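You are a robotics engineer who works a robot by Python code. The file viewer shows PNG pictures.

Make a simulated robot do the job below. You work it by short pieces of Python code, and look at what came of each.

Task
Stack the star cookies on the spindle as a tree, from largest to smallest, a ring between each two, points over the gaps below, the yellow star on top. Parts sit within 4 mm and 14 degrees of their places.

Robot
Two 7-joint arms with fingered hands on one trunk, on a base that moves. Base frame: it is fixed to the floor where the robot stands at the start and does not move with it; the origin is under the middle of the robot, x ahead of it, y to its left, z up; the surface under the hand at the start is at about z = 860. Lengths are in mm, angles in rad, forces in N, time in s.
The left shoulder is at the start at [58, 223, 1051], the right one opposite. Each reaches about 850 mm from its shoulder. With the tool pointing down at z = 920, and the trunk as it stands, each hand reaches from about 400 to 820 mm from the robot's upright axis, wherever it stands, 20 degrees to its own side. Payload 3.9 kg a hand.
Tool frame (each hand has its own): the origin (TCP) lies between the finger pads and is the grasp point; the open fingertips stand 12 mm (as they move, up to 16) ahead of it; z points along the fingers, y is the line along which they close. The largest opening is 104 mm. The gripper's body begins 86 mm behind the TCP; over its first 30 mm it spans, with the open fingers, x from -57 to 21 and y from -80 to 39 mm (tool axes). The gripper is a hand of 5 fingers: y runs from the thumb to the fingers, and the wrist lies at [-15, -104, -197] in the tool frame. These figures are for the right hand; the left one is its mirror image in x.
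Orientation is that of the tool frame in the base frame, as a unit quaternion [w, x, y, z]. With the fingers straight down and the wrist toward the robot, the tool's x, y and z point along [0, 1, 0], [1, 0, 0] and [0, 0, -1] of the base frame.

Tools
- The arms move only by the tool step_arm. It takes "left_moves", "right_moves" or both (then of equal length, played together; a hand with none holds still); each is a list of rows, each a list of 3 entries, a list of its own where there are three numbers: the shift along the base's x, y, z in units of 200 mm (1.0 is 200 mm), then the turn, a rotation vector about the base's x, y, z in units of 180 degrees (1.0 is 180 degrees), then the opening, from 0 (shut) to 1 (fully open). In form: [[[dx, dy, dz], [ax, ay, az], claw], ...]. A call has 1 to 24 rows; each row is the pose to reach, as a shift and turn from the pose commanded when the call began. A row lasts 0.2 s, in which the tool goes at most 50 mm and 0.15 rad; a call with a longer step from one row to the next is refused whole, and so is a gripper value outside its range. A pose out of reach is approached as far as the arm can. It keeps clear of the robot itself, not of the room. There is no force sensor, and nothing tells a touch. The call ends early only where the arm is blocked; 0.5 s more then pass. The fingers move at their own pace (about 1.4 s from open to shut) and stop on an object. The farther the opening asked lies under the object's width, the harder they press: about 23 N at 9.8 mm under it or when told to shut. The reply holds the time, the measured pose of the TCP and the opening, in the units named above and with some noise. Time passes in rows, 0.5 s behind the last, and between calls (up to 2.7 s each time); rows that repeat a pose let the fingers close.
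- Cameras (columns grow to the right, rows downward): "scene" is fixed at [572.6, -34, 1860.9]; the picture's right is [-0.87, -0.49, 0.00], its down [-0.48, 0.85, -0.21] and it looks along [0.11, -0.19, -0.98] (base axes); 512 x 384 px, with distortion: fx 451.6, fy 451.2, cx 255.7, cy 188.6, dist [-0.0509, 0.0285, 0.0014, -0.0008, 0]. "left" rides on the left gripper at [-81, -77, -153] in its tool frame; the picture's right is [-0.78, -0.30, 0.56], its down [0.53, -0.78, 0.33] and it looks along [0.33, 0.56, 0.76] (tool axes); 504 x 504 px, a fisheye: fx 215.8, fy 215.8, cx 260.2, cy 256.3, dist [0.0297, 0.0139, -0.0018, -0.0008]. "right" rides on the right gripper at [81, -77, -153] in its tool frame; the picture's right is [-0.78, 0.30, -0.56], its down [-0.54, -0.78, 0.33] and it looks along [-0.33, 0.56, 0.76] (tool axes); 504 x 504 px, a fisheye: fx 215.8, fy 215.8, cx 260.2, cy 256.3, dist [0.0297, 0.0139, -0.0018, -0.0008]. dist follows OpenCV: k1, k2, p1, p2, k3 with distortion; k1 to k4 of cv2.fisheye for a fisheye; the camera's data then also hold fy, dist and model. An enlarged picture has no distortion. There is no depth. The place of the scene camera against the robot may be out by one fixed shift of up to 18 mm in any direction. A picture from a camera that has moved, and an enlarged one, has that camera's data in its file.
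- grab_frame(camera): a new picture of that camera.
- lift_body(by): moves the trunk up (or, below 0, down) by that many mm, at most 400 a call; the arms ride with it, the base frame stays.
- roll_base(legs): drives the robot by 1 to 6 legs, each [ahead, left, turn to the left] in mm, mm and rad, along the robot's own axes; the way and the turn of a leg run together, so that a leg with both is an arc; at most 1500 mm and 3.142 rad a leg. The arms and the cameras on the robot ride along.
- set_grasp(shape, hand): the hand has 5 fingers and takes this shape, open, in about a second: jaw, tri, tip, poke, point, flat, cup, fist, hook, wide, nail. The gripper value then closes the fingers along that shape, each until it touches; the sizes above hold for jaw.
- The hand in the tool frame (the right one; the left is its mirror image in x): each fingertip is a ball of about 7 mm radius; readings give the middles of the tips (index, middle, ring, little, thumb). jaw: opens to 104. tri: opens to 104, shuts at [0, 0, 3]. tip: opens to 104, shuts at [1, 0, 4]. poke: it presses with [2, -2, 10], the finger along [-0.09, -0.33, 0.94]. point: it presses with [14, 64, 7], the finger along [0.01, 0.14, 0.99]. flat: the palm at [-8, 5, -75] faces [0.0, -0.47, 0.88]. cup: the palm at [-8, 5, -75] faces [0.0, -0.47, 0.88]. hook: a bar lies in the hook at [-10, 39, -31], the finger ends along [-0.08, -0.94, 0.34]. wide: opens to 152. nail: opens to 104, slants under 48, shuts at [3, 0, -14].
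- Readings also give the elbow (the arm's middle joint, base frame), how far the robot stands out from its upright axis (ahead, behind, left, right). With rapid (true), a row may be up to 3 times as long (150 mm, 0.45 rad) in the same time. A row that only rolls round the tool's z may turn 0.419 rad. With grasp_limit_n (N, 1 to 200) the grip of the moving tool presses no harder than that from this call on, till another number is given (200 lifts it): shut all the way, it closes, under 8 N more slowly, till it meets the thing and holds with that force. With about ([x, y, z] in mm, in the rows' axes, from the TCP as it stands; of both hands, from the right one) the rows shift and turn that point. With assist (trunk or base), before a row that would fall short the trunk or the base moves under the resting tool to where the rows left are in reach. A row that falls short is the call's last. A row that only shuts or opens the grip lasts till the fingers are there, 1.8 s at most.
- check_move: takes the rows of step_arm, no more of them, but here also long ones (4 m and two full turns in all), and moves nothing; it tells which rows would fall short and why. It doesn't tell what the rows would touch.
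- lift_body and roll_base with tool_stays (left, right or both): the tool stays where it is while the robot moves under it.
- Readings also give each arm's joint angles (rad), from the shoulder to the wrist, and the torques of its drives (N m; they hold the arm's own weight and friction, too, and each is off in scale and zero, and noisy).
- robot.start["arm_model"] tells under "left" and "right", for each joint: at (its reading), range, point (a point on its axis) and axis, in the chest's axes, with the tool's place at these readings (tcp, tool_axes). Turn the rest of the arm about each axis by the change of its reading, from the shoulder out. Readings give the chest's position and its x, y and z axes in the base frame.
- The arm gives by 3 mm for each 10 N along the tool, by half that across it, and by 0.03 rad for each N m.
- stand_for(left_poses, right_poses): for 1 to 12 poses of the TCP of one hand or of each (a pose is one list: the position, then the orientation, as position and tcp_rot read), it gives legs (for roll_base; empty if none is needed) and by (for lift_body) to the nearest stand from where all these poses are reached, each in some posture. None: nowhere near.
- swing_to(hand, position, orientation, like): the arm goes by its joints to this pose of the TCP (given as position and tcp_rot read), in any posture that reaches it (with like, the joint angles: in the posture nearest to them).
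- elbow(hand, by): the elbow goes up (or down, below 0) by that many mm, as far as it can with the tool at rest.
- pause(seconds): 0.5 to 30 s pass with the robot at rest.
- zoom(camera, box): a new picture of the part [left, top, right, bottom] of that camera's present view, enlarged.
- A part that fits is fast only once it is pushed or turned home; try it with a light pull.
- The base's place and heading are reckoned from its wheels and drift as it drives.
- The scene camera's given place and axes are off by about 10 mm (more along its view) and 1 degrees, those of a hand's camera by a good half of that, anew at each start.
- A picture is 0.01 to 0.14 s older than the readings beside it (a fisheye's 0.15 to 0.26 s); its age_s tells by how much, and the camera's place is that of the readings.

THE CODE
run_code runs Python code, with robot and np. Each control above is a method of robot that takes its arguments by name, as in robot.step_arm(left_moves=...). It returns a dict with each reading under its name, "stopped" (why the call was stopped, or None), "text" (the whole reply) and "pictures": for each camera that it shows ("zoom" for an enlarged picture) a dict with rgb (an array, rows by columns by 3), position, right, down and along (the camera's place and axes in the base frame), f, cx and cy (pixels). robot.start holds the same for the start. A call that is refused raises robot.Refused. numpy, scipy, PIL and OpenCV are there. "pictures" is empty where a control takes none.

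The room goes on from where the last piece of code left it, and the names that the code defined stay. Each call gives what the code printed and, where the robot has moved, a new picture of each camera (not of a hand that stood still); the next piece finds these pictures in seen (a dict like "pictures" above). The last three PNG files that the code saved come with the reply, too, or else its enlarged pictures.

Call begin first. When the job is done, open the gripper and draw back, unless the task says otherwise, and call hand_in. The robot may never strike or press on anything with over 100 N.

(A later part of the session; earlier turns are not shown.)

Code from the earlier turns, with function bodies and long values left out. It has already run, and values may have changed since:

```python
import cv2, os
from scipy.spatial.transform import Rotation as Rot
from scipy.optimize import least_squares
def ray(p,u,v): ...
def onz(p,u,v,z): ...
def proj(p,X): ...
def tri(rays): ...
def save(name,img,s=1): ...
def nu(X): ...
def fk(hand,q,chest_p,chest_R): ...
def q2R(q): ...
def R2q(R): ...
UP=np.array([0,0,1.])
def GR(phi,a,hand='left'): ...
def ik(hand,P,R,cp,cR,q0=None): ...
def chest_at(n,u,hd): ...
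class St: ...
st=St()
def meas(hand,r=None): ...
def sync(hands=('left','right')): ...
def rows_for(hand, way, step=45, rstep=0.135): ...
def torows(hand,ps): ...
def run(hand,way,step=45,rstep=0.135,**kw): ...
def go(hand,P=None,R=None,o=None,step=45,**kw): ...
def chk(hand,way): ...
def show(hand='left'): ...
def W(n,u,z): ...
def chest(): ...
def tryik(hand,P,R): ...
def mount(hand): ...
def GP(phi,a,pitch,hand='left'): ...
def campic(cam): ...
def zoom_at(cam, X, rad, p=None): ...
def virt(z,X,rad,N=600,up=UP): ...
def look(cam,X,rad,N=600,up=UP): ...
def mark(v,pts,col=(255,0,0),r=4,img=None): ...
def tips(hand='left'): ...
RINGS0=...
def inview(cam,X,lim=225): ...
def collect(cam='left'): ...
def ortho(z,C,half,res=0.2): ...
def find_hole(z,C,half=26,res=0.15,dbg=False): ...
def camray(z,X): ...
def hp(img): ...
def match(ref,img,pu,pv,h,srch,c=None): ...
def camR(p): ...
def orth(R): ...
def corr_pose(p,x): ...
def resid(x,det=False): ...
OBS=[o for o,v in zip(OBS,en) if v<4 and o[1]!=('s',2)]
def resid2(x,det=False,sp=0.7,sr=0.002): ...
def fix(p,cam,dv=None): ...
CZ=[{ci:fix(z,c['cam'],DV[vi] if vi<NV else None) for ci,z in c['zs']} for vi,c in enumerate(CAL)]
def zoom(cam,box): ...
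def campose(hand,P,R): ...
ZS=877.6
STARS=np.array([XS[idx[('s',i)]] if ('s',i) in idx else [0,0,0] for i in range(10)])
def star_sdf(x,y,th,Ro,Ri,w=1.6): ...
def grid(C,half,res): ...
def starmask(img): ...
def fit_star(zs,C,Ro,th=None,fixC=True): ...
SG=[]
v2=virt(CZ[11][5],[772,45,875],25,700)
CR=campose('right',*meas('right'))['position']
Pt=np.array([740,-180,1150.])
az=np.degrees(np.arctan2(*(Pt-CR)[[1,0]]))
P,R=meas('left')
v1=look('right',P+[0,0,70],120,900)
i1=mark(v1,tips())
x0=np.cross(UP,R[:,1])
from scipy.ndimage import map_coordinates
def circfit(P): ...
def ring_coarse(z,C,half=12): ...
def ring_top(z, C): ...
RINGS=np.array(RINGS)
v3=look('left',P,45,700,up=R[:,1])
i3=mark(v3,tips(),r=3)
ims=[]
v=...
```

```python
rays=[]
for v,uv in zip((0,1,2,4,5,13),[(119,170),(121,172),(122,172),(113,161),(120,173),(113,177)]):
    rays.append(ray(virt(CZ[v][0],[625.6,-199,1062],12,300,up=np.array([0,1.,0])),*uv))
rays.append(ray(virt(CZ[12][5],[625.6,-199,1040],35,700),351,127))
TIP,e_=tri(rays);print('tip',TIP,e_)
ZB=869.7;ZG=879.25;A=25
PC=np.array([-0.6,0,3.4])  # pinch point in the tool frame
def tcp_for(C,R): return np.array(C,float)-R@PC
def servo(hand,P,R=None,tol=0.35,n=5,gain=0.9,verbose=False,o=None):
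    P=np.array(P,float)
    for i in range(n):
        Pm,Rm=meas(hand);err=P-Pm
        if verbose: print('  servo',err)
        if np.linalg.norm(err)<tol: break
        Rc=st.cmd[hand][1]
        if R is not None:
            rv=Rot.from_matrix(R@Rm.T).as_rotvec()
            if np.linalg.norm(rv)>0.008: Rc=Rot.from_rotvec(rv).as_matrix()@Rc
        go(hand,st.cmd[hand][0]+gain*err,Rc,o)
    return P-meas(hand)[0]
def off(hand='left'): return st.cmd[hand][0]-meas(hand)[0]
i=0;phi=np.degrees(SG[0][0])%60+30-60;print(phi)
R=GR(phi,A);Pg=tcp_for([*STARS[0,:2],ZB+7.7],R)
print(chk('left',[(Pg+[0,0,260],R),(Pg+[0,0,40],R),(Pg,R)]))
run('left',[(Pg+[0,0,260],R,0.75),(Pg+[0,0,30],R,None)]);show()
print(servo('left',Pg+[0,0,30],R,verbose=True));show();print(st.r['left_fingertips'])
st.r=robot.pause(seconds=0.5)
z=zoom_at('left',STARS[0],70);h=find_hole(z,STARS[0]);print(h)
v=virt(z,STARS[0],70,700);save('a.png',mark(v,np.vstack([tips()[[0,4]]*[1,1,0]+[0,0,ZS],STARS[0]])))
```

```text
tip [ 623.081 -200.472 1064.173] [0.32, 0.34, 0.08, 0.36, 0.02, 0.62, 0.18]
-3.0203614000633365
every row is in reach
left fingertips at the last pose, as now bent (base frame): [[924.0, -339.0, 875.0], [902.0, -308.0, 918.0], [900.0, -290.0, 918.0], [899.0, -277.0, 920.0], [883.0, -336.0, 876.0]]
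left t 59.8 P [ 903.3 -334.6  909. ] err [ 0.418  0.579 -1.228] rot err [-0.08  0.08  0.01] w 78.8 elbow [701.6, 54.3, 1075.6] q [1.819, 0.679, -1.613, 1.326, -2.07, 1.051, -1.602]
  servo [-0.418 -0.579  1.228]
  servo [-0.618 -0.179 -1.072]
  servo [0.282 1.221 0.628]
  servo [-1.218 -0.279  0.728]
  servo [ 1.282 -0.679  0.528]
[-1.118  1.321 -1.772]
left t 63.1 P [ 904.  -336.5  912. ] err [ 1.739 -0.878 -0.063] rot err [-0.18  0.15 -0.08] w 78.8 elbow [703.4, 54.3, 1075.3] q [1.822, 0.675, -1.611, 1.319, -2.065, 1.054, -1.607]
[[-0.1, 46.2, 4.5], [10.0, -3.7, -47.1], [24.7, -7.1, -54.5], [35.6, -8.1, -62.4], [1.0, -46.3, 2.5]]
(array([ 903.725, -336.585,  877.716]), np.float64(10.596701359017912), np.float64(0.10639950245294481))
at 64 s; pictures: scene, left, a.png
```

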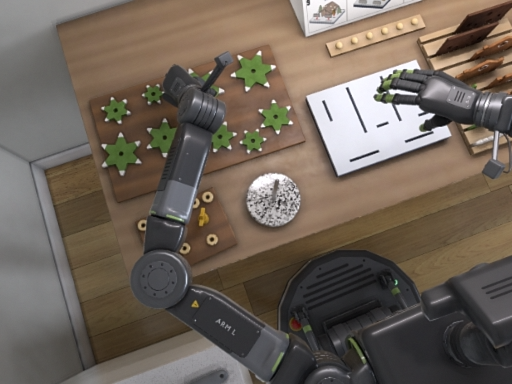

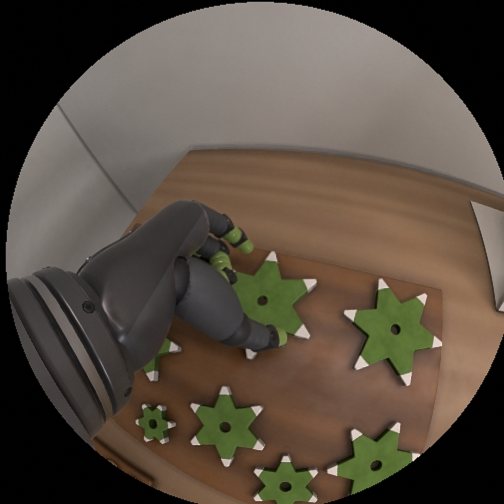

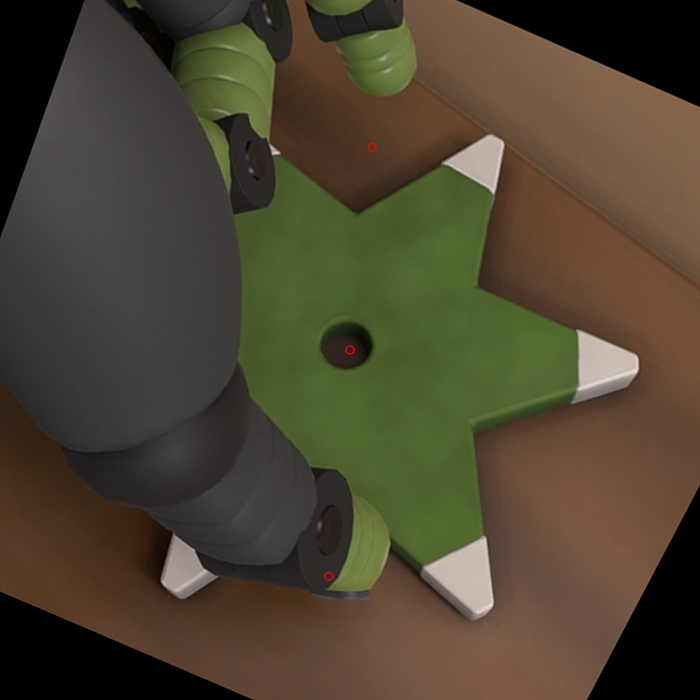

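```python
def nudge(d,n=1,hand='left'):
    P0=meas(hand)[0];c0=st.cmd[hand][0].copy()
    run(hand,[(c0+np.array(d)*(k+1)/n,None,None) for k in range(n)])
    print(np.array(d),n,'moved',meas(hand)[0]-P0,'err',-off(hand),'t',st.r['time_s'],st.r['chest position'])
for d in [(0,0,0.02),(0,0,0.02),(0,0,0.1),(0,0,0.1),(0,0,0.3),(0,0,0.3),(0,0,0.3),(0.3,0,0),(0.3,0,0),(0.3,0,0),(0,0.5,0),(0,0.5,0),(0,0,1),(0,0,1),(0,0,1),(0,0,-1),(0,0,-1),(0,0,-1)]:
    nudge(d)
for d in [(0,0,2),(0,0,2),(0,0,-2),(0,0,-2)]: nudge(d,8)
```

```text
[0.   0.   0.02] 1 moved [0. 0. 0.] err [ 1.739 -0.878  0.017] t 63.9 [210.2, -88.5, 1058.3]
[0.   0.   0.02] 1 moved [ 0.1  0.  -0.1] err [ 1.839 -0.878 -0.103] t 64.2 [210.2, -88.5, 1058.3]
[0.  0.  0.1] 1 moved [0.  0.1 0. ] err [ 1.839 -0.778 -0.203] t 64.5 [210.2, -88.5, 1058.3]
[0.  0.  0.1] 1 moved [0. 0. 0.] err [ 1.839 -0.778 -0.303] t 64.8 [210.2, -88.5, 1058.3]
[0.  0.  0.3] 1 moved [ 0.7  0.3 -0.5] err [ 2.539 -0.478 -1.103] t 65.3 [210.2, -88.5, 1058.3]
[0.  0.  0.3] 1 moved [ 0.  -0.1  0.2] err [ 2.539 -0.578 -1.203] t 65.6 [210.2, -88.5, 1058.3]
[0.  0.  0.3] 1 moved [0. 0. 0.] err [ 2.539 -0.578 -1.503] t 65.9 [210.2, -88.5, 1058.3]
[0.3 0.  0. ] 1 moved [0. 0. 0.] err [ 2.239 -0.578 -1.503] t 66.2 [210.2, -88.5, 1058.3]
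[0.3 0.  0. ] 1 moved [ 0.   0.  -0.1] err [ 1.939 -0.578 -1.603] t 66.5 [210.2, -88.5, 1058.3]
[0.3 0.  0. ] 1 moved [0.  0.1 0.2] err [ 1.639 -0.478 -1.403] t 67.0 [210.2, -88.5, 1058.3]
[0.  0.5 0. ] 1 moved [-1.   0.2  1. ] err [ 0.639 -0.778 -0.403] t 67.4 [210.2, -88.5, 1058.3]
[0.  0.5 0. ] 1 moved [ 0.1  0.1 -0.2] err [ 0.739 -1.178 -0.603] t 67.7 [210.2, -88.5, 1058.3]
[0 0 1] 1 moved [ 0.2  0.2 -0.1] err [ 0.939 -0.978 -1.703] t 68.1 [210.2, -88.5, 1058.3]
[0 0 1] 1 moved [0.5 1.7 2.9] err [1.439 0.722 0.197] t 68.7 [210.2, -88.5, 1058.3]
[0 0 1] 1 moved [ 0.   0.  -0.1] err [ 1.439  0.722 -0.903] t 68.9 [210.2, -88.5, 1058.3]
[ 0  0 -1] 1 moved [ 0.3 -0.9 -1.5] err [ 1.739 -0.178 -1.403] t 69.4 [210.2, -88.5, 1058.3]
[ 0  0 -1] 1 moved [-0.2 -1.5 -2. ] err [ 1.539 -1.678 -2.403] t 70.0 [210.2, -88.5, 1058.3]
[ 0  0 -1] 1 moved [ 1.4  0.9 -0.6] err [ 2.939 -0.778 -2.003] t 70.6 [210.2, -88.5, 1058.3]
[0 0 2] 8 moved [-1.6 -0.7  1.7] err [ 1.339 -1.478 -2.303] t 72.4 [210.2, -88.5, 1058.3]
[0 0 2] 8 moved [0.9 0.2 2.1] err [ 2.239 -1.278 -2.203] t 74.5 [210.2, -88.5, 1058.3]
[ 0  0 -2] 8 moved [-2.2  0.2 -1.4] err [ 0.039 -1.078 -1.603] t 76.2 [210.2, -88.5, 1058.3]
[ 0  0 -2] 8 moved [ 0.1 -0.8 -2.3] err [ 0.139 -1.878 -1.903] t 78.1 [210.2, -88.5, 1058.3]
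at 78 s; pictures: scene
```

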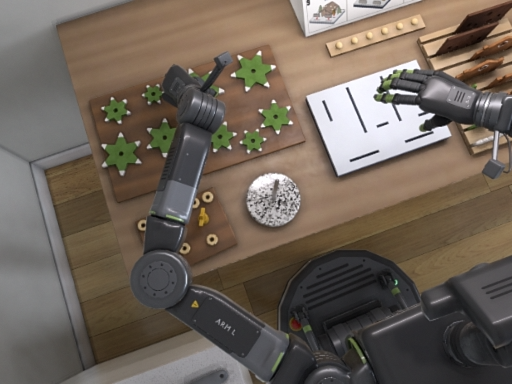

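```python
def servo(hand,P,tol=0.6,n=10,gain=0.6,wz=1.0,verbose=False):
    P=np.array(P,float)
    for i in range(n):
        err=P-meas(hand)[0]
        if verbose: print('  servo',err)
        if np.linalg.norm(err*[1,1,wz])<tol: break
        go(hand,st.cmd[hand][0]+gain*err)
    return P-meas(hand)[0]
Pg=tcp_for([*h[0][:2],ZB+7.7],R);print(Pg)
go('left',st.cmd['left'][0]+(Pg+[0,0,8]-meas('left')[0]),step=10)
print(servo('left',Pg+[0,0,6],wz=0.4))
for k in range(6):
    nudge((0,0,-1.3));print('   ',meas('left')[0]-Pg,st.r['left_fingertips'][0],st.r['left_fingertips'][4],st.r['left_joint torques'])
v=look('right',STARS[0],70,700);v2=look('left',STARS[0],55,700)
save('a.png',np.hstack([v['rgb'],v2['rgb']]))
```

```text
[ 903.829 -334.607  880.228]
[-0.471 -0.907  0.528]
[ 0.   0.  -1.3] 1 moved [-0.7 -1.   0.1] err [ 0.996 -1.029 -1.158] t 83.7 [210.2, -88.5, 1058.3]
    [-0.229 -0.093  5.572] [-0.1, 46.2, 4.5] [1.0, -46.3, 2.5] [16.94, -1.47, 8.24, 2.1, -0.98, -0.34, 0.04]
[ 0.   0.  -1.3] 1 moved [-0.3 -0.1 -1.8] err [ 0.696 -1.129 -1.658] t 84.2 [210.2, -88.5, 1058.3]
    [-0.529 -0.193  3.772] [-0.1, 46.2, 4.5] [1.0, -46.3, 2.5] [16.97, -1.18, 7.86, 2.19, -1.03, -0.41, 0.04]
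[ 0.   0.  -1.3] 1 moved [ 0.1  0.1 -0.1] err [ 0.796 -1.029 -0.458] t 84.6 [210.2, -88.5, 1058.3]
    [-0.429 -0.093  3.672] [-0.1, 46.2, 4.5] [1.0, -46.3, 2.5] [16.6, -0.74, 8.01, 1.87, -1.03, -0.36, -0.06]
[ 0.   0.  -1.3] 1 moved [ 0.  -0.2 -0.4] err [ 0.796 -1.229  0.442] t 85.2 [210.2, -88.5, 1058.3]
    [-0.429 -0.293  3.272] [-0.1, 46.2, 4.5] [1.0, -46.3, 2.5] [16.64, -0.87, 7.99, 1.83, -0.93, -0.38, -0.03]
[ 0.   0.  -1.3] 1 moved [-0.3  0.9 -0.6] err [ 0.496 -0.329  1.142] t 85.8 [210.0, -88.3, 1058.3]
    [-0.729  0.607  2.672] [-0.1, 46.2, 4.5] [1.0, -46.3, 2.5] [16.16, -1.05, 7.66, 1.8, -0.85, -0.21, -0.11]
[ 0.   0.  -1.3] 1 moved [ 0.1  0.1 -0.2] err [ 0.596 -0.229  2.242] t 86.1 [210.0, -88.3, 1058.3]
    [-0.629  0.707  2.472] [-0.1, 46.2, 4.5] [1.0, -46.3, 2.5] [14.17, -0.84, 6.95, 2.04, -0.8, -0.12, -0.12]
at 86 s; pictures: scene, left, a.png
```

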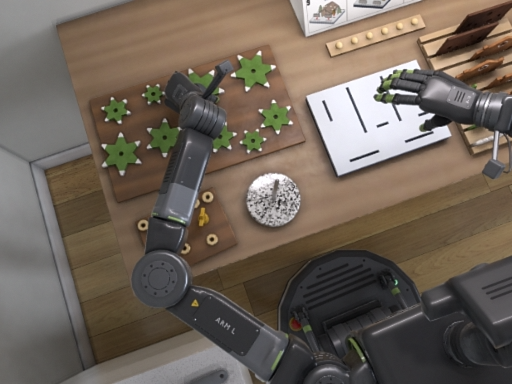

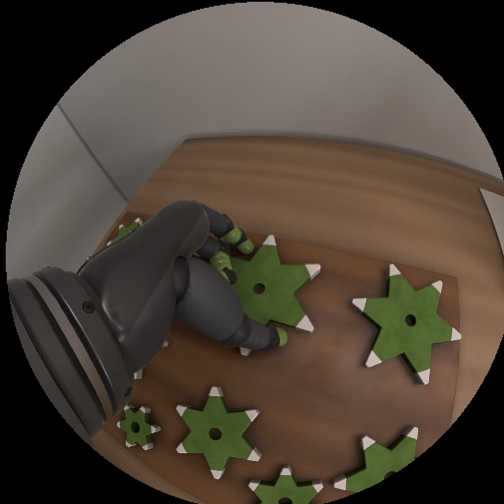

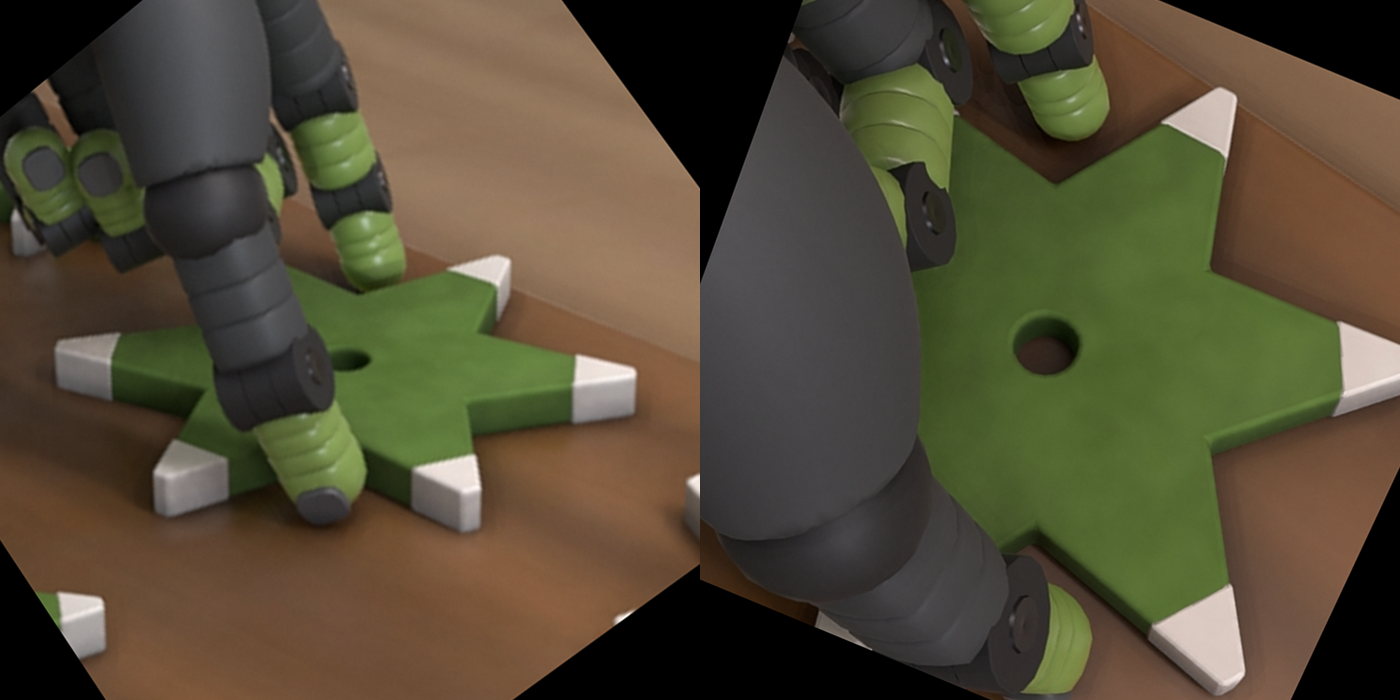

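```python
T=tips();print(T[[0,4]])
def circ(v,img,X,rad,col=(255,0,0)):
    u=proj(v,X)[0];cv2.circle(img,(int(u[0]*16),int(u[1]*16)),int(16*rad*v['f']/np.linalg.norm(X-v['position'])),col,1,cv2.LINE_AA,4)
def star_poly(C,th,Ro,Ri,w=1.9):
    out=[]
    for k in range(6):
        a=th+k*np.pi/3;e=np.array([np.cos(a),np.sin(a),0]);n_=np.array([-np.sin(a),np.cos(a),0])
        out+=[C+Ro*e-w*n_,C+Ro*e+w*n_,C+Ri*np.array([np.cos(a+np.pi/6),np.sin(a+np.pi/6),0])]
    return np.array(out)
def poly(v,img,X,col=(0,255,255)):
    cv2.polylines(img,[np.round(proj(v,X)*16).astype(np.int32)],True,col,1,cv2.LINE_AA,4)
ims=[];VV={}
for cam in ('right','left'):
    for k,rad in ((0,7),(4,8)):
        v=look(cam,T[k],24,500);im=v['rgb'].copy();circ(v,im,T[k],rad);VV[cam,k]=v
        poly(v,im,star_poly(STARS[0],*SG[0][:3]));poly(v,im,star_poly(STARS[0]-[0,0,8],*SG[0][:3]),(255,255,0));ims.append(im)
save('a.png',np.vstack([np.hstack(ims[:2]),np.hstack(ims[2:])]))
```

```text
[[ 949.214 -338.404  878.56 ]
 [ 856.953 -331.551  880.123]]
at 86 s; pictures: a.png
```

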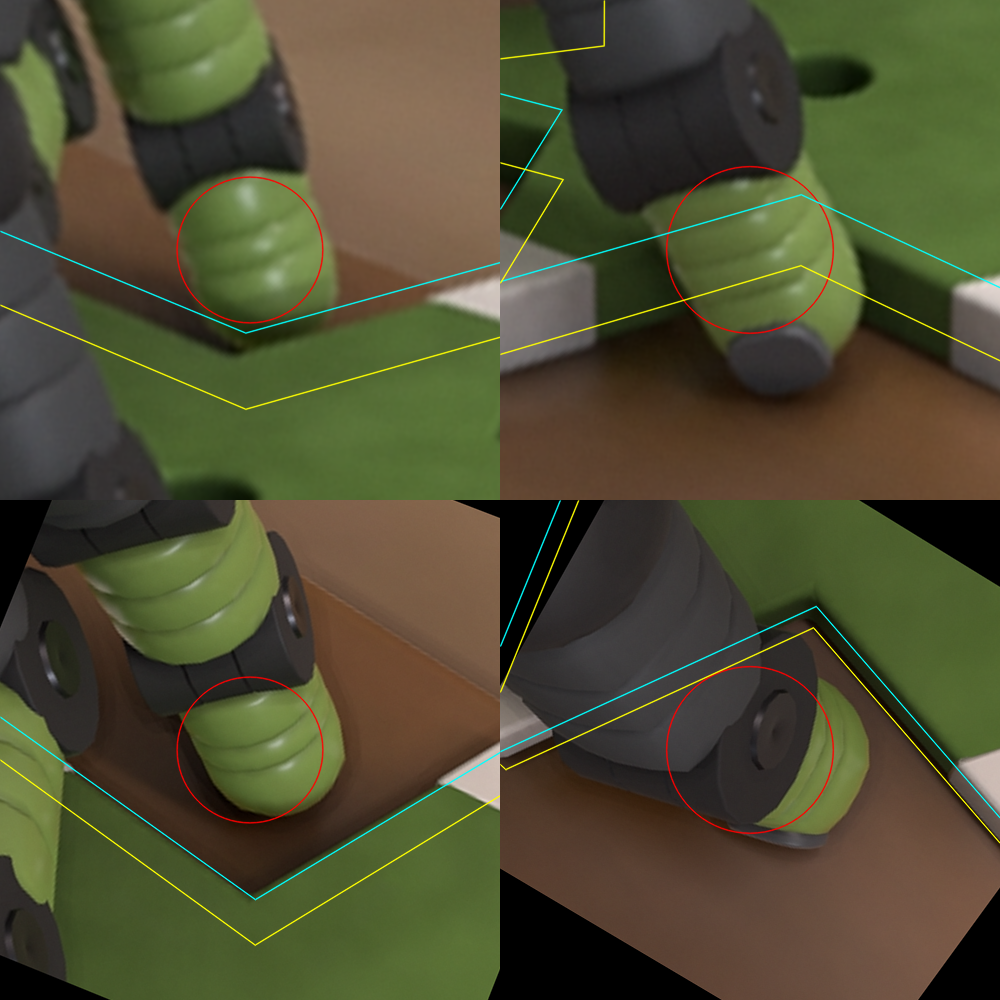

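```python
nudge((0,0,-0.0+2.2))
def grip(force=8,o=0.0):
    go('left',o=o,grasp_limit_n=force)
    for k in range(8):
        w=st.r['left_width'];run('left',[(None,None,o)]*2)
        if abs(st.r['left_width']-w)<0.3: break
    print('grip w',st.r['left_width'],st.r['left_fingertips'][0],st.r['left_fingertips'][4],'P',meas('left')[0],'t',st.r['time_s'])
grip(8)
Pgr,Rgr=meas('left')
zb=zoom_at('left',STARS[0],65);hb=find_hole(zb,STARS[0]);print(hb)
go('left',st.cmd['left'][0]+[0,0,32],step=8);st.r=robot.pause(seconds=0.5);show();print(st.r['left_fingertips'])
P,R_=meas('left');C=P+R_@Rgr.T@(hb[0]-Pgr)
za=zoom_at('left',C,65);ha=find_hole(za,C);print(C,ha)
v=look('right',C,70,600)
save('a.png',np.hstack([virt(zb,STARS[0],65)['rgb'],virt(za,C,65)['rgb'],v['rgb']]))
```

```text
[0.  0.  2.2] 1 moved [ 1.4 -0.8 -0.5] err [ 1.996 -1.029 -0.458] t 86.8 [210.3, -88.6, 1058.2]
grip w 57.8 [0.1, 35.5, 3.8] [0.0, -39.2, 2.0] P [ 904.3 -335.3  882.9] t 89.1
(array([ 902.879, -337.17 ,  877.716]), np.float64(10.619482684388084), np.float64(0.10996993666683681))
left t 90.8 P [ 904.3 -334.8  913.1] err [ 1.696 -1.129 -1.558] rot err [-0.    0.    0.03] w 58.7 elbow [702.9, 54.5, 1080.3] q [1.84, 0.677, -1.634, 1.321, -2.051, 1.047, -1.606]
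[[-0.7, 34.4, 4.1], [8.7, -3.2, -58.9], [24.7, -4.6, -66.2], [37.0, -4.4, -70.3], [0.0, -39.2, 2.0]]
[ 902.895 -336.671  907.913] (array([ 904.276, -337.28 ,  907.913]), np.float64(10.62201679465467), np.float64(0.11443208264956164))
at 91 s; pictures: scene, left, a.png
```

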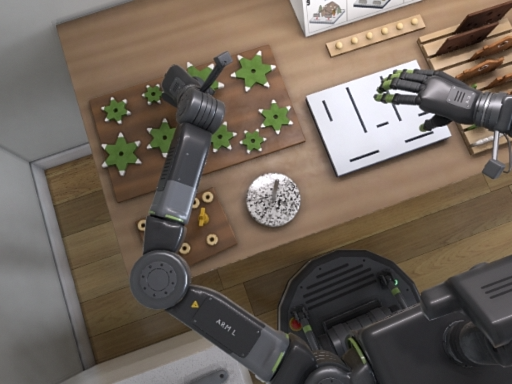

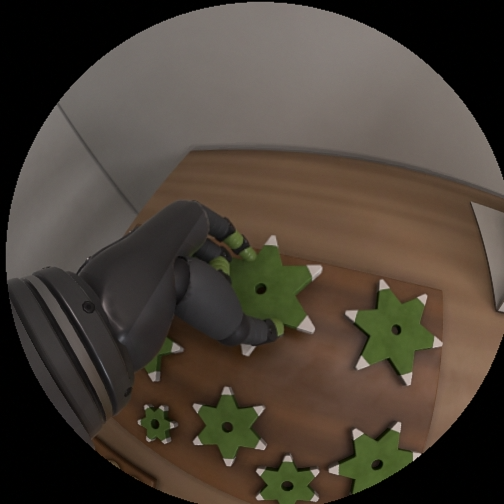

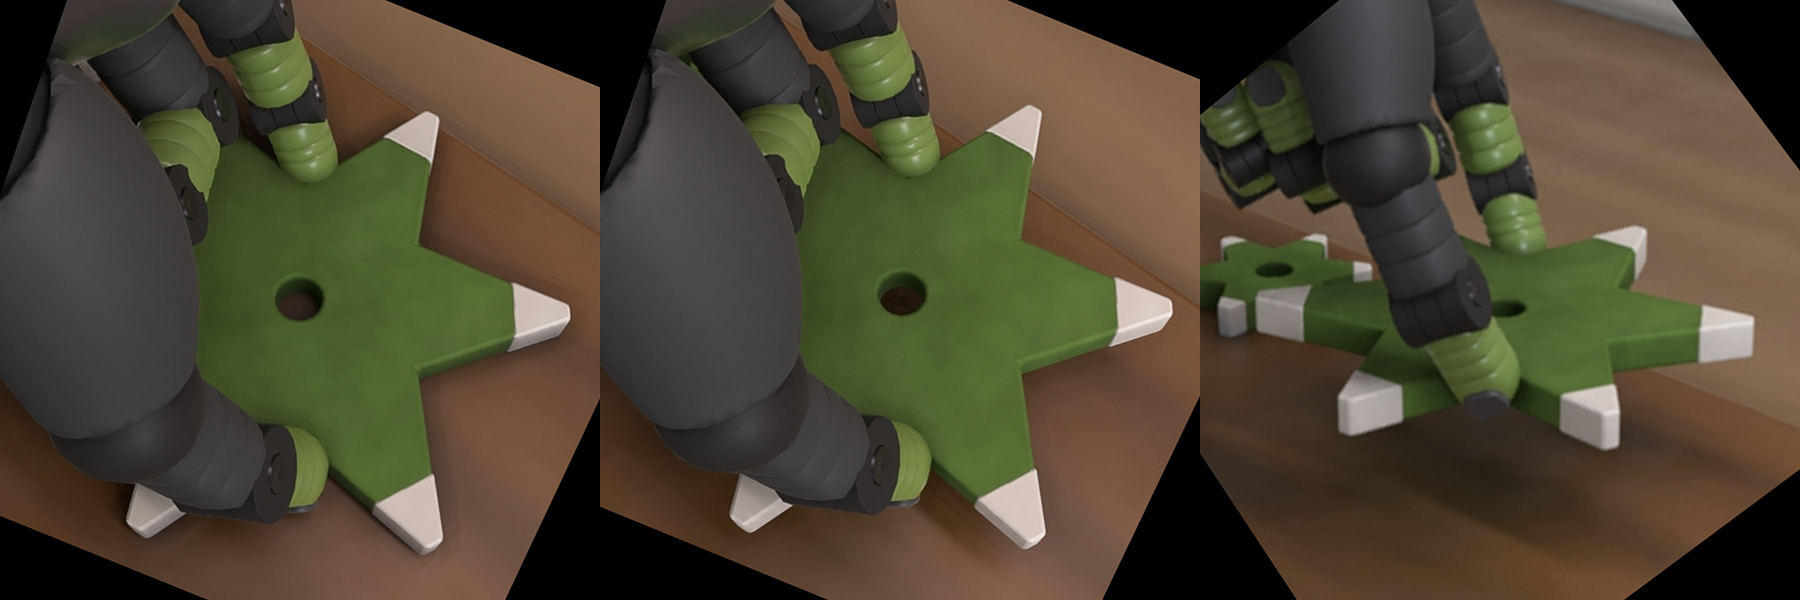

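```python
HOLD=R_.T@(ha[0]-P);print('hole top in tool',HOLD)
def tcp_hole(C,R): return np.array(C,float)-R@HOLD
PH=[-60,-30]
Rp=GR(PH[0],A)
c=st.cmd['left'][0]
Ph=tcp_hole(TIP+[0,0,8+10],Rp)
print(chk('left',[([c[0],c[1],1130],None),([Ph[0],Ph[1],1130],Rp),(Ph,Rp),(Ph-[0,0,195],Rp)]))
run('left',[([c[0],c[1],1130],None,None),([Ph[0],Ph[1],1130],Rp,None),(Ph+[0,0,10],None,None,15)],step=35,rstep=0.1)
print(servo('left',Ph,wz=0.3));st.r=robot.pause(seconds=0.5);show()
P,R_=meas('left');C=P+R_@HOLD
zl=zoom_at('left',C,40);zs=zoom_at('scene',C,50);zr=zoom_at('right',C,60)
print('pred',C,'left',find_hole(zl,C),'scene',find_hole(zs,C))
AX=np.array([TIP-[0,0,k] for k in range(0,185,10)])
save('a.png',np.hstack([mark(virt(zl,C,40),[C,TIP]),mark(virt(zs,C,50),[C,TIP]),mark(virt(zr,C,60),np.vstack([C,AX]),r=2)]))
```

```text
hole top in tool [-0.053  0.106  5.749]
every row is in reach
left fingertips at the last pose, as now bent (base frame): [[642.0, -230.0, 888.0], [654.0, -181.0, 941.0], [668.0, -170.0, 940.0], [679.0, -164.0, 939.0], [606.0, -167.0, 888.0]]
[0.073 0.159 1.361]
left t 97.2 P [ 625.4 -199.4 1085.8] err [ 2.434 -0.664 -2.91 ] rot err [0.01 0.11 0.14] w 58.6 elbow [669.5, 202.5, 1108.7] q [2.002, 1.117, -1.18, 2.016, -1.236, 1.318, -2.365]
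pred [ 623.3   -200.735 1080.616] left None scene None
at 97 s; pictures: scene, left, a.png
```

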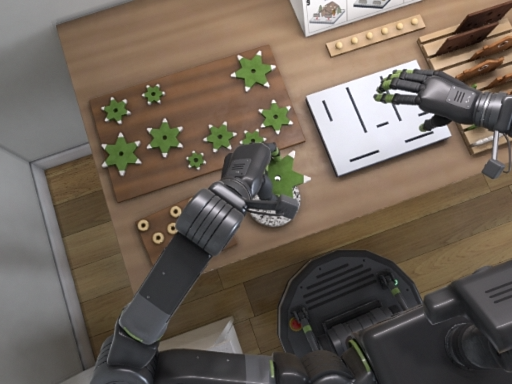

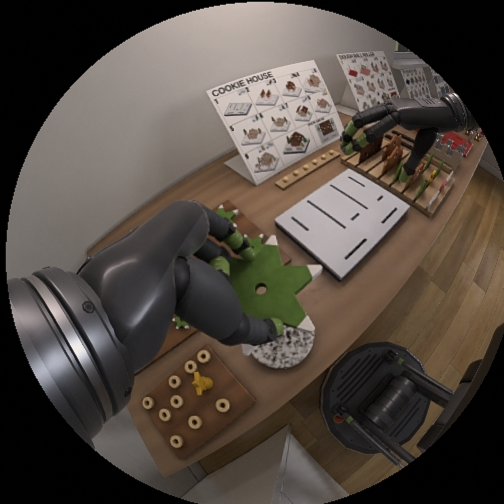

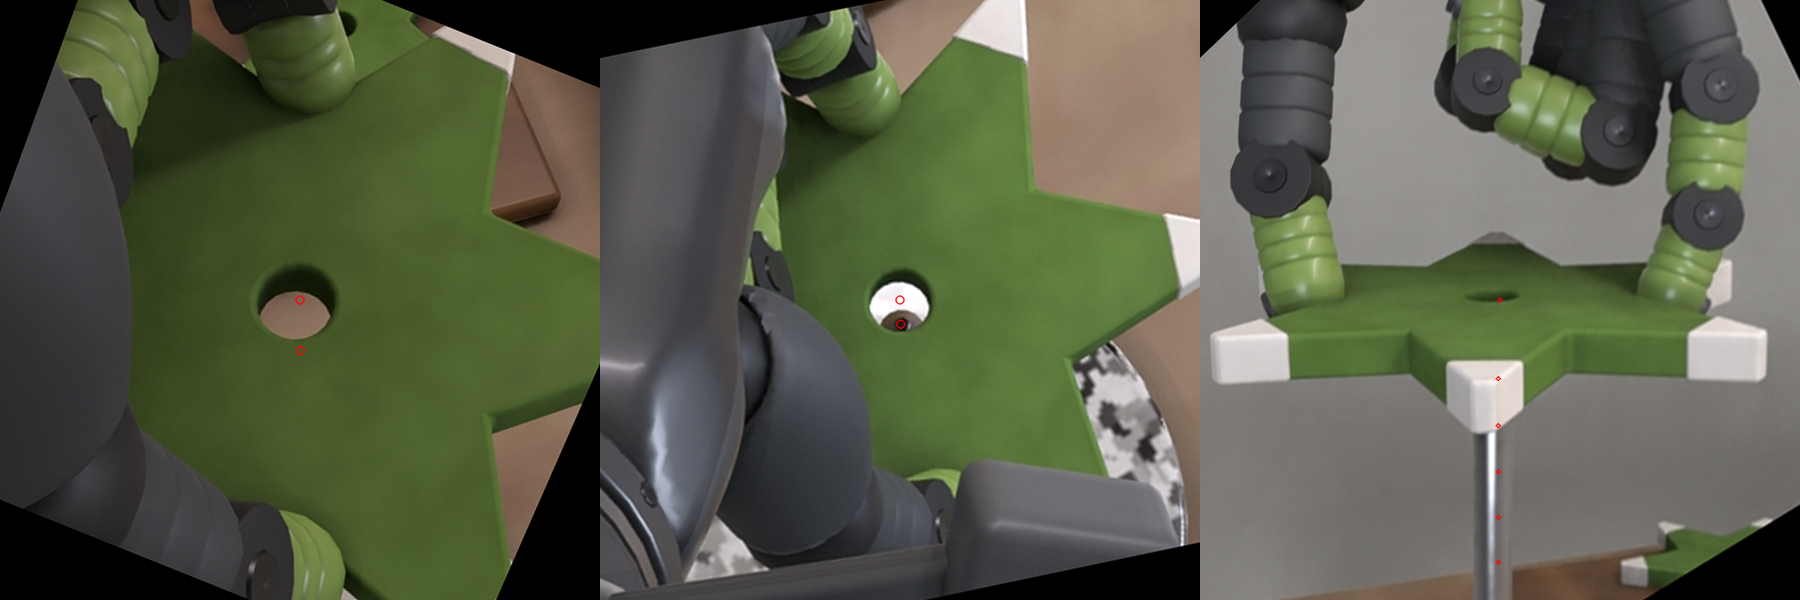

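```python
AXY=TIP[:2].copy()
def holepos():
    P,R=meas('left');return P+R@HOLD
def lower(ztop,seg=20,step=7,gain=0.6,log=True):
    # lower the held part along the spindle till its hole top is at ztop
    while True:
        C=holepos();dz=ztop-C[2]
        if dz>-1.0: break
        d=np.r_[gain*(AXY-C[:2]),max(dz,-seg)]
        go('left',st.cmd['left'][0]+d,step=step)
        C2=holepos();oz=-off()[2]
        if log: print('  z %.1f lat %s zerr %.1f tq1 %.1f w %.1f chest %.0f'%(C2[2],(C2[:2]-AXY).round(1),oz,st.r['left_joint torques'][0],st.r['left_width'],st.r['chest position'][2]))
        if abs((C2[2]-C[2])-d[2])>3.5 or np.linalg.norm(C2[:2]-AXY)>3.5: print('  unexpected');return False
        if dz>=-seg: break
    return True
def views(rad=60,cams=('left','scene','right'),C=None,N=600):
    C=holepos() if C is None else C
    AX=np.array([TIP-[0,0,k] for k in range(0,185,10)]);ims=[]
    for cam in cams: ims.append(mark(look(cam,C,rad,N),np.vstack([C,AX]) if cam=='right' else [C],r=2))
    return np.hstack(ims)
lower(1050,seg=10,step=5)
i1=views()
lower(980)
i2=views(100)
save('a.png',np.vstack([i1,i2]))
```

```text
z 1071.9 lat [-0.8 -0.1] zerr -1.6 tq1 9.8 w 58.4 chest 1063
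  z 1063.8 lat [-0.1 -0.3] zerr 0.3 tq1 9.1 w 56.9 chest 1063
  z 1054.0 lat [0.  0.1] zerr 0.5 tq1 9.1 w 56.9 chest 1063
  z 1049.2 lat [ 0.6 -0.7] zerr -0.3 tq1 9.2 w 56.9 chest 1063
  z 1027.5 lat [-0.4  1.4] zerr -2.0 tq1 9.3 w 57.0 chest 1063
  z 1007.9 lat [-0.2 -1.3] zerr -1.6 tq1 9.3 w 57.0 chest 1063
  z 988.4 lat [-1.2 -0.2] zerr -1.1 tq1 9.3 w 57.0 chest 1063
  z 980.6 lat [-0.1 -0.5] zerr -0.5 tq1 9.0 w 57.0 chest 1063
at 105 s; pictures: scene, left, a.png
```

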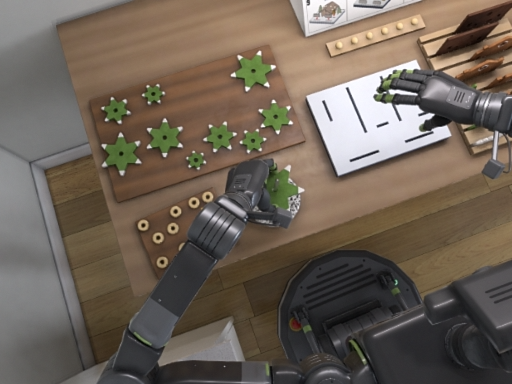

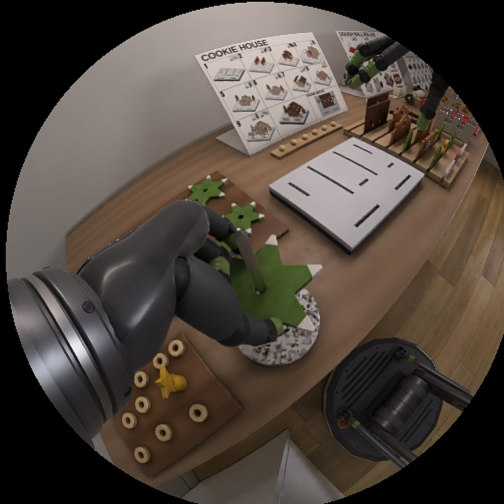

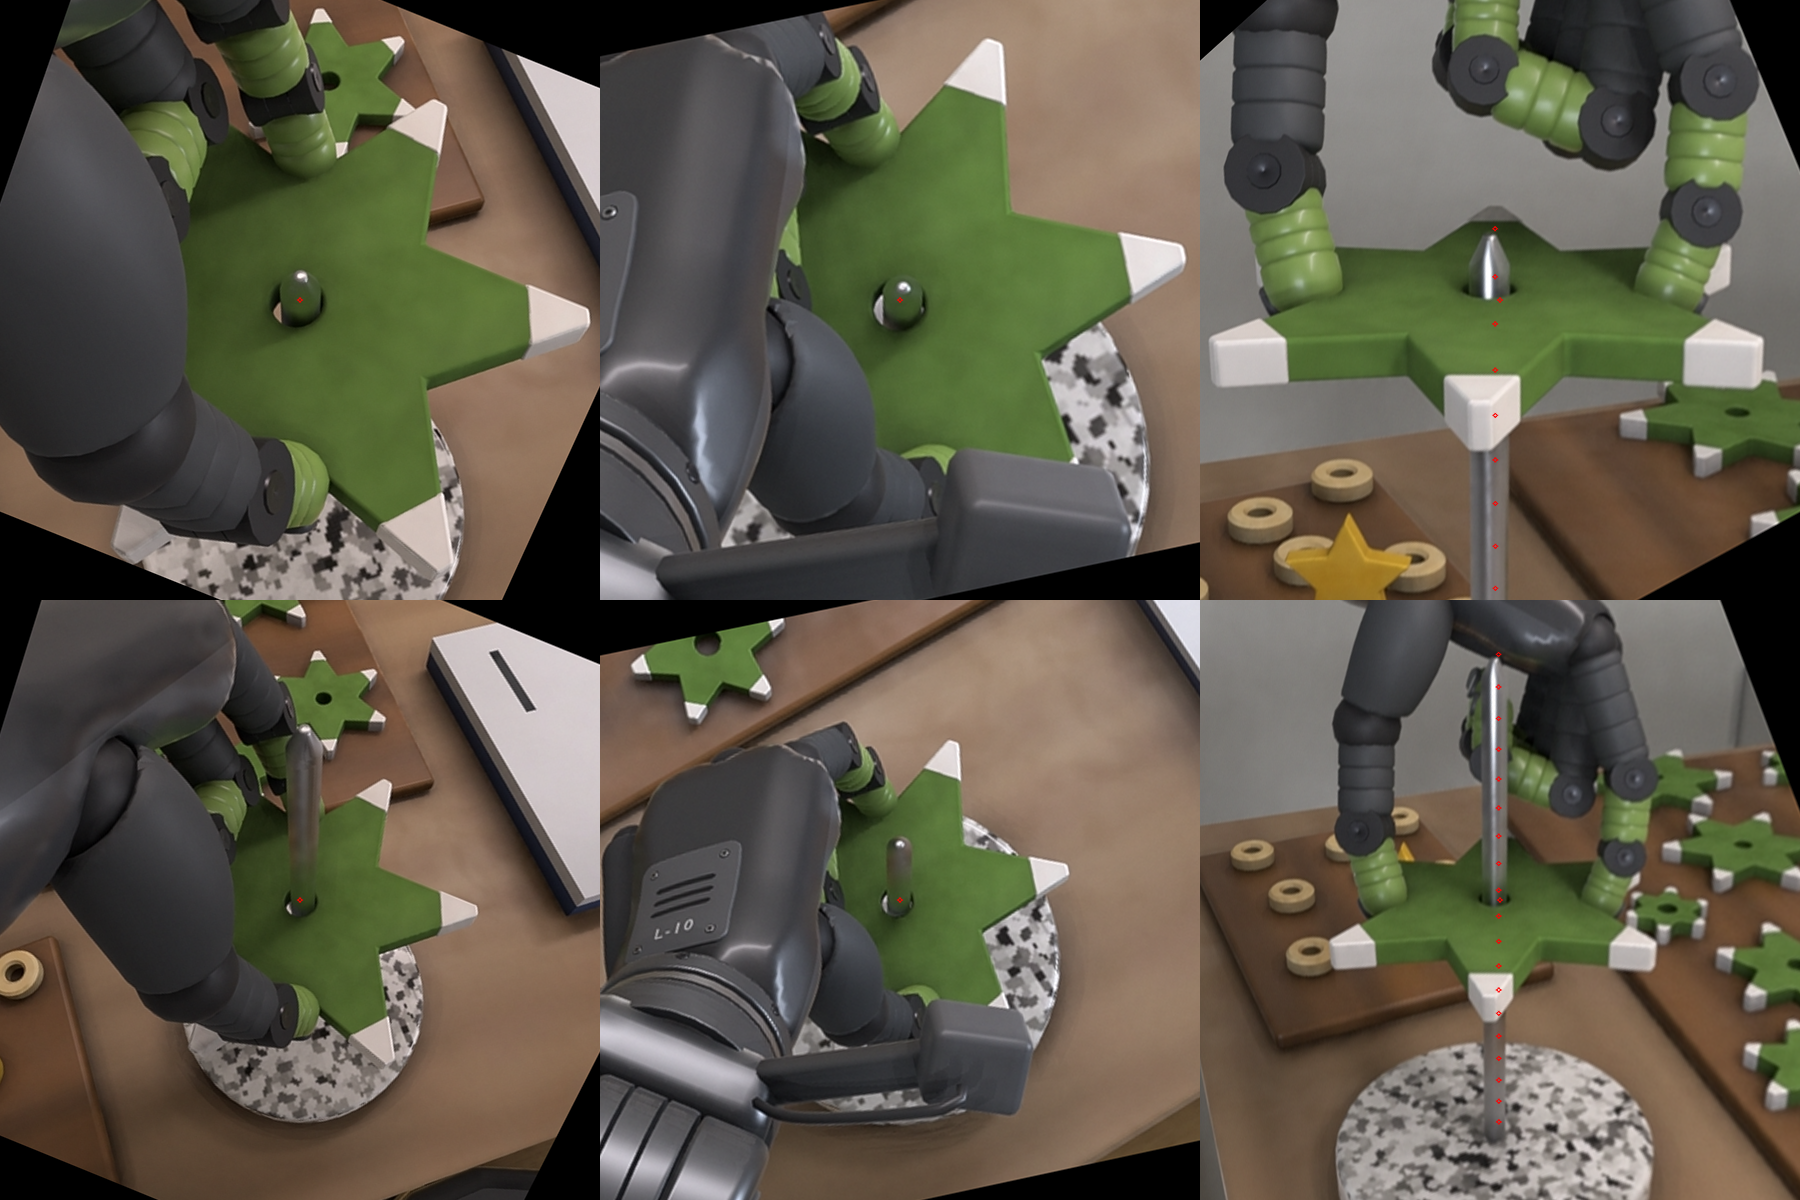

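```python
HOLD=HOLD+meas('left')[1].T@(0.6*np.cross(UP,meas('left')[1][:,1]))
ok=lower(ZG+8+5)
def seat(ztop,maxn=6):
    # last millimetres: small steps till the reading is at the seat or stops following
    for k in range(maxn):
        C=holepos()
        if C[2]<ztop+0.7: break
        go('left',st.cmd['left'][0]+np.r_[0.5*(AXY-C[:2]),-min(2.0,max(1.0,C[2]-ztop-0.3))])
        C2=holepos();oz=-off()[2]
        print('  seat dz %.1f lat %s zerr %.1f tq1 %.1f'%(C2[2]-ztop,(C2[:2]-AXY).round(1),oz,st.r['left_joint torques'][0]))
        if st.cmd['left'][0][2]+(st.cmd['left'][1]@HOLD)[2]<ztop-0.5: break
if ok: seat(ZG+8)
show();save('a.png',views(80))
```

```text
z 958.3 lat [1.2 0.8] zerr -2.8 tq1 8.5 w 56.6 chest 1066
  z 940.6 lat [-0.5  1.7] zerr -0.5 tq1 8.3 w 57.0 chest 1065
  z 921.2 lat [ 1.5 -2.1] zerr 0.1 tq1 8.6 w 57.3 chest 1065
  z 900.1 lat [-0.6 -1.2] zerr -1.0 tq1 8.9 w 57.2 chest 1065
  z 891.6 lat [0.1 1. ] zerr -1.6 tq1 8.7 w 57.2 chest 1065
  seat dz 3.0 lat [-0.6  0.1] zerr -1.0 tq1 8.2
  seat dz 1.9 lat [-0.1 -0.7] zerr -0.1 tq1 8.0
  seat dz -0.4 lat [ 0.5 -0.2] zerr -0.8 tq1 7.5
left t 111.6 P [ 625.2 -199.6  892. ] err [ 2.22  -2.035 -0.85 ] rot err [0.09 0.13 0.  ] w 57.4 elbow [651.2, 241.2, 1047.8] q [1.564, 1.272, -1.368, 2.241, -1.627, 0.88, -2.409]
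at 112 s; pictures: scene, left, a.png
```

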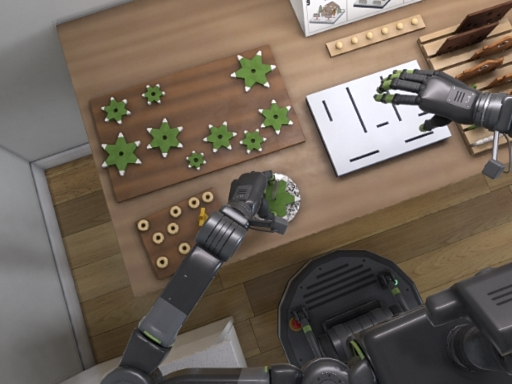

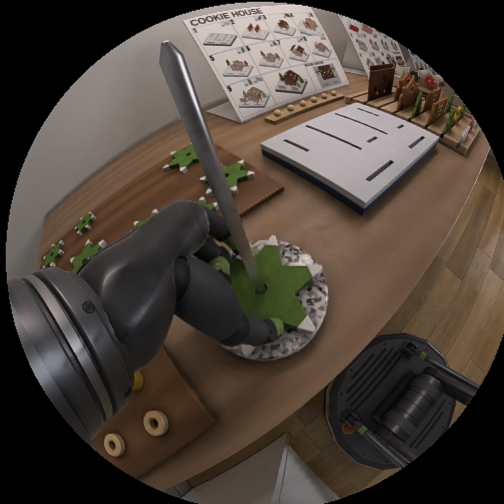

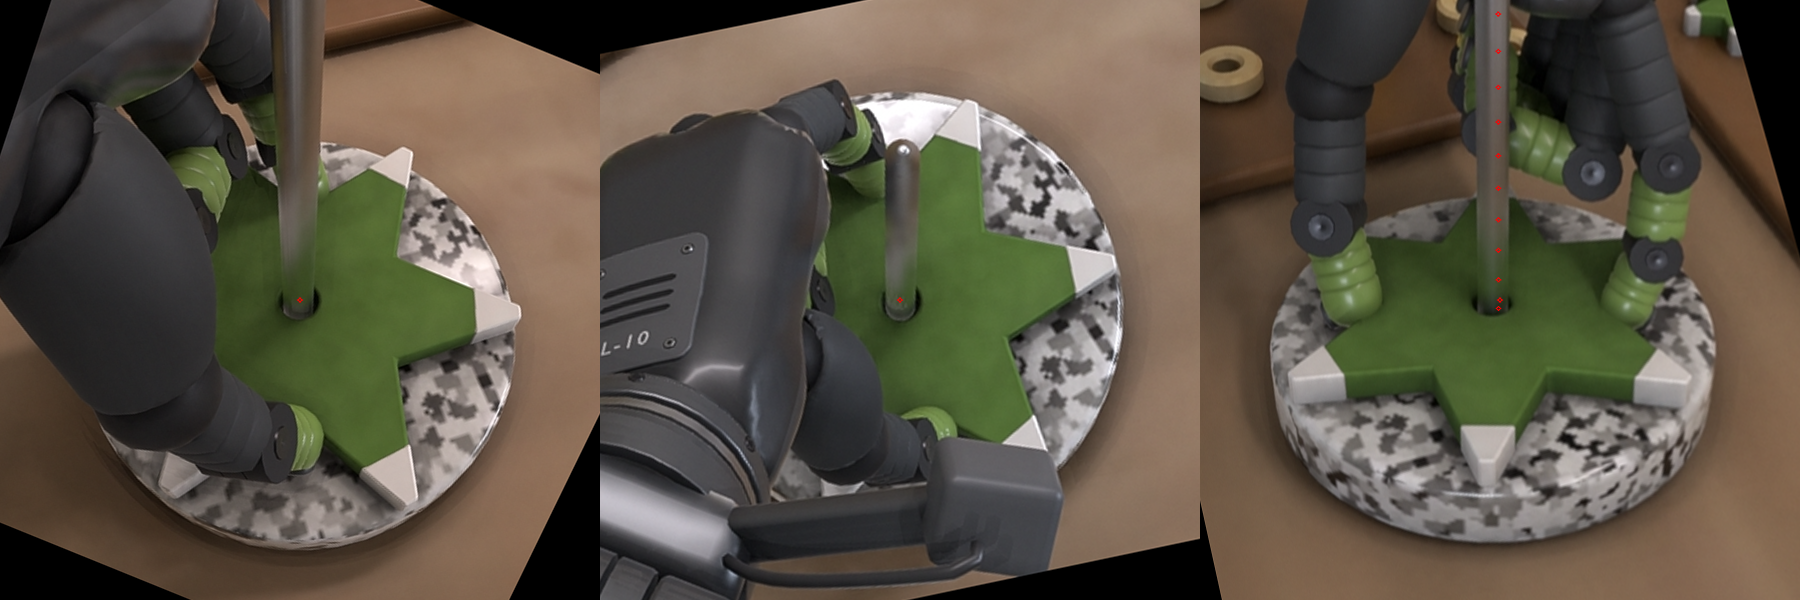

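```python
def release(extra=14):
    w=st.r['left_width'];o=min(1,(w+extra+3)/104)
    go('left',o=o);run('left',[(None,None,o)]*2)
    R=st.cmd['left'][1];c=st.cmd['left'][0];x0=np.cross(UP,R[:,1]);x0/=np.linalg.norm(x0)
    print('released w',st.r['left_width'])
    run('left',[(c+[0,0,14],None,None,5),(c+[0,0,60]+30*x0,None,None,15),(np.r_[(c+70*x0)[:2],max(c[2]+90,1010)],None,None,35)])
release()
PC=np.array([-1.2,0,5.6])
def hover_pick(C,phi,wopen,a=A,h=22):
    R=GR(phi,a);Pg=tcp_for([C[0],C[1],ZB+8.2],R);c=st.cmd['left'][0]
    zt=max(c[2],1010)
    way=[([c[0],c[1],zt],None,None),([Pg[0],Pg[1],zt],R,wopen/104),(Pg+[0,0,h+25],None,None,30),(Pg+[0,0,h],None,None,10)]
    t=chk('left',way)
    if not t.startswith('every row is in reach'): print(t);raise RuntimeError('reach')
    run('left',way,step=40,rstep=0.12);servo('left',Pg+[0,0,h],tol=1.0,wz=0.3,n=4);st.r=robot.pause(seconds=0.5);show()
    return R
R=hover_pick(RINGS[8],-20,37)
z=zoom_at('left',RINGS[8],35);rt=ring_top(z,RINGS[8]);print(rt,RINGS[8])
save('a.png',np.hstack([mark(virt(z,RINGS[8],35),[rt[0]]),look('scene',[*AXY,887],80)['rgb'],look('right',[*AXY,887],80)['rgb']]))
```

```text
released w 73.4
left t 120.1 P [759.7  45.  903.7] err [ 0.28  -0.451 -2.129] rot err [-0.27  0.07  0.15] w 36.5 elbow [474.3, 379.5, 1056.6] q [1.789, 1.965, -1.56, 2.135, -1.518, 0.88, -2.529]
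(array([759.159,  42.637, 876.827]), np.float64(0.02057408328409771), 0.6650099754333496, np.float64(11.980359205041353)) [759.394  41.699 876.827]
at 120 s; pictures: scene, left, a.png
```

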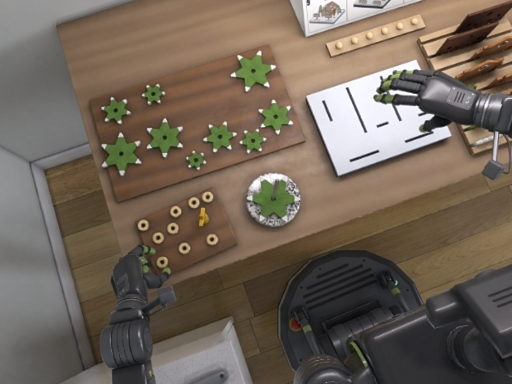

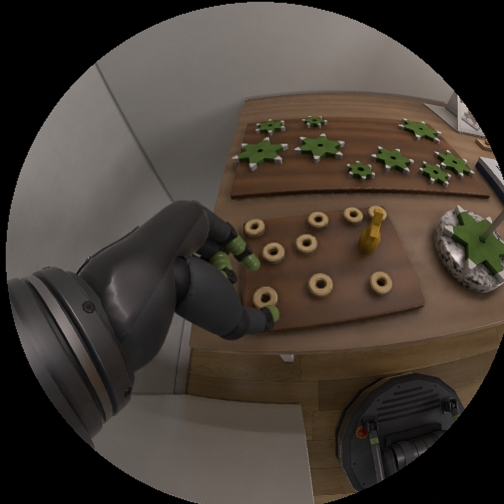

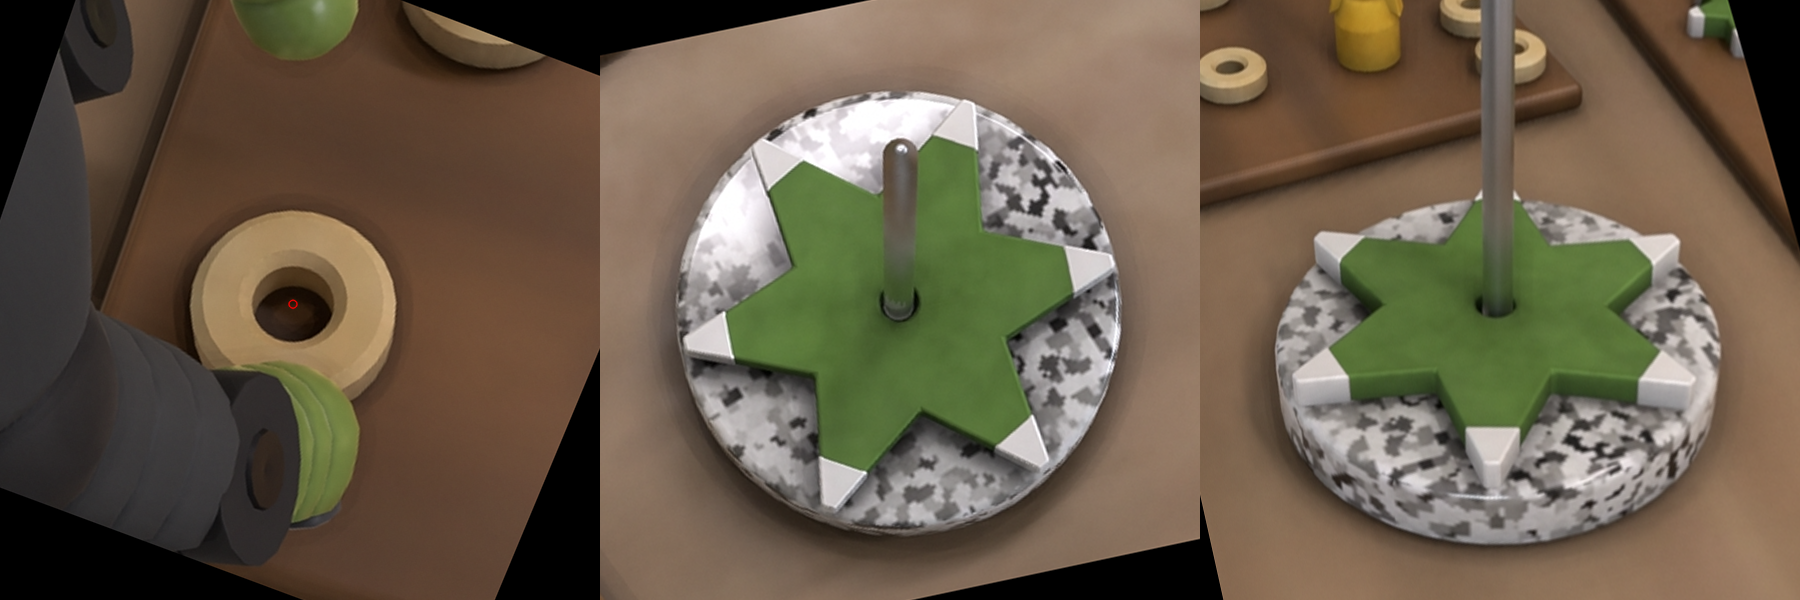

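```python
PC=np.array([-0.05,0,5.6])
def touch_down(C,R,zc=None,tol=0.6):
    # bring the fingertips down to the board round C; zc: reading of the TCP at contact
    Pg=tcp_for([C[0],C[1],ZB+8.2],R)
    if zc is not None: Pg[2]=zc
    go('left',st.cmd['left'][0]+(Pg+[0,0,4.5]-meas('left')[0]),step=6)
    e=servo('left',Pg+[0,0,4],tol=tol,wz=0.25,n=12)
    # down till the command stands 1.5 mm under the contact height
    for k in range(8):
        P=meas('left')[0];d=Pg-P
        if P[2]<Pg[2]+0.1 or st.cmd['left'][0][2]<Pg[2]-0.9: break
        go('left',st.cmd['left'][0]+np.r_[0.6*d[:2],-min(2.2,max(0.8,-d[2]))])
        print('  down',(meas('left')[0]-Pg).round(1),'cmd dz %.1f tq %.1f'%(st.cmd['left'][0][2]-Pg[2],st.r['left_joint torques'][0]))
    return Pg
Pg=touch_down(rt[0],R);print(Pg)
save('a.png',np.hstack([mark(look('left',rt[0],35),[rt[0]]),look('right',rt[0],35)['rgb']]))
```

```text
down [ 0.7 -0.5  3. ] cmd dz 2.9 tq 0.5
  down [-1.2  0.4 -0.3] cmd dz 0.7 tq 0.1
[759.984  44.904 882.954]
at 128 s; pictures: scene, left, a.png
```

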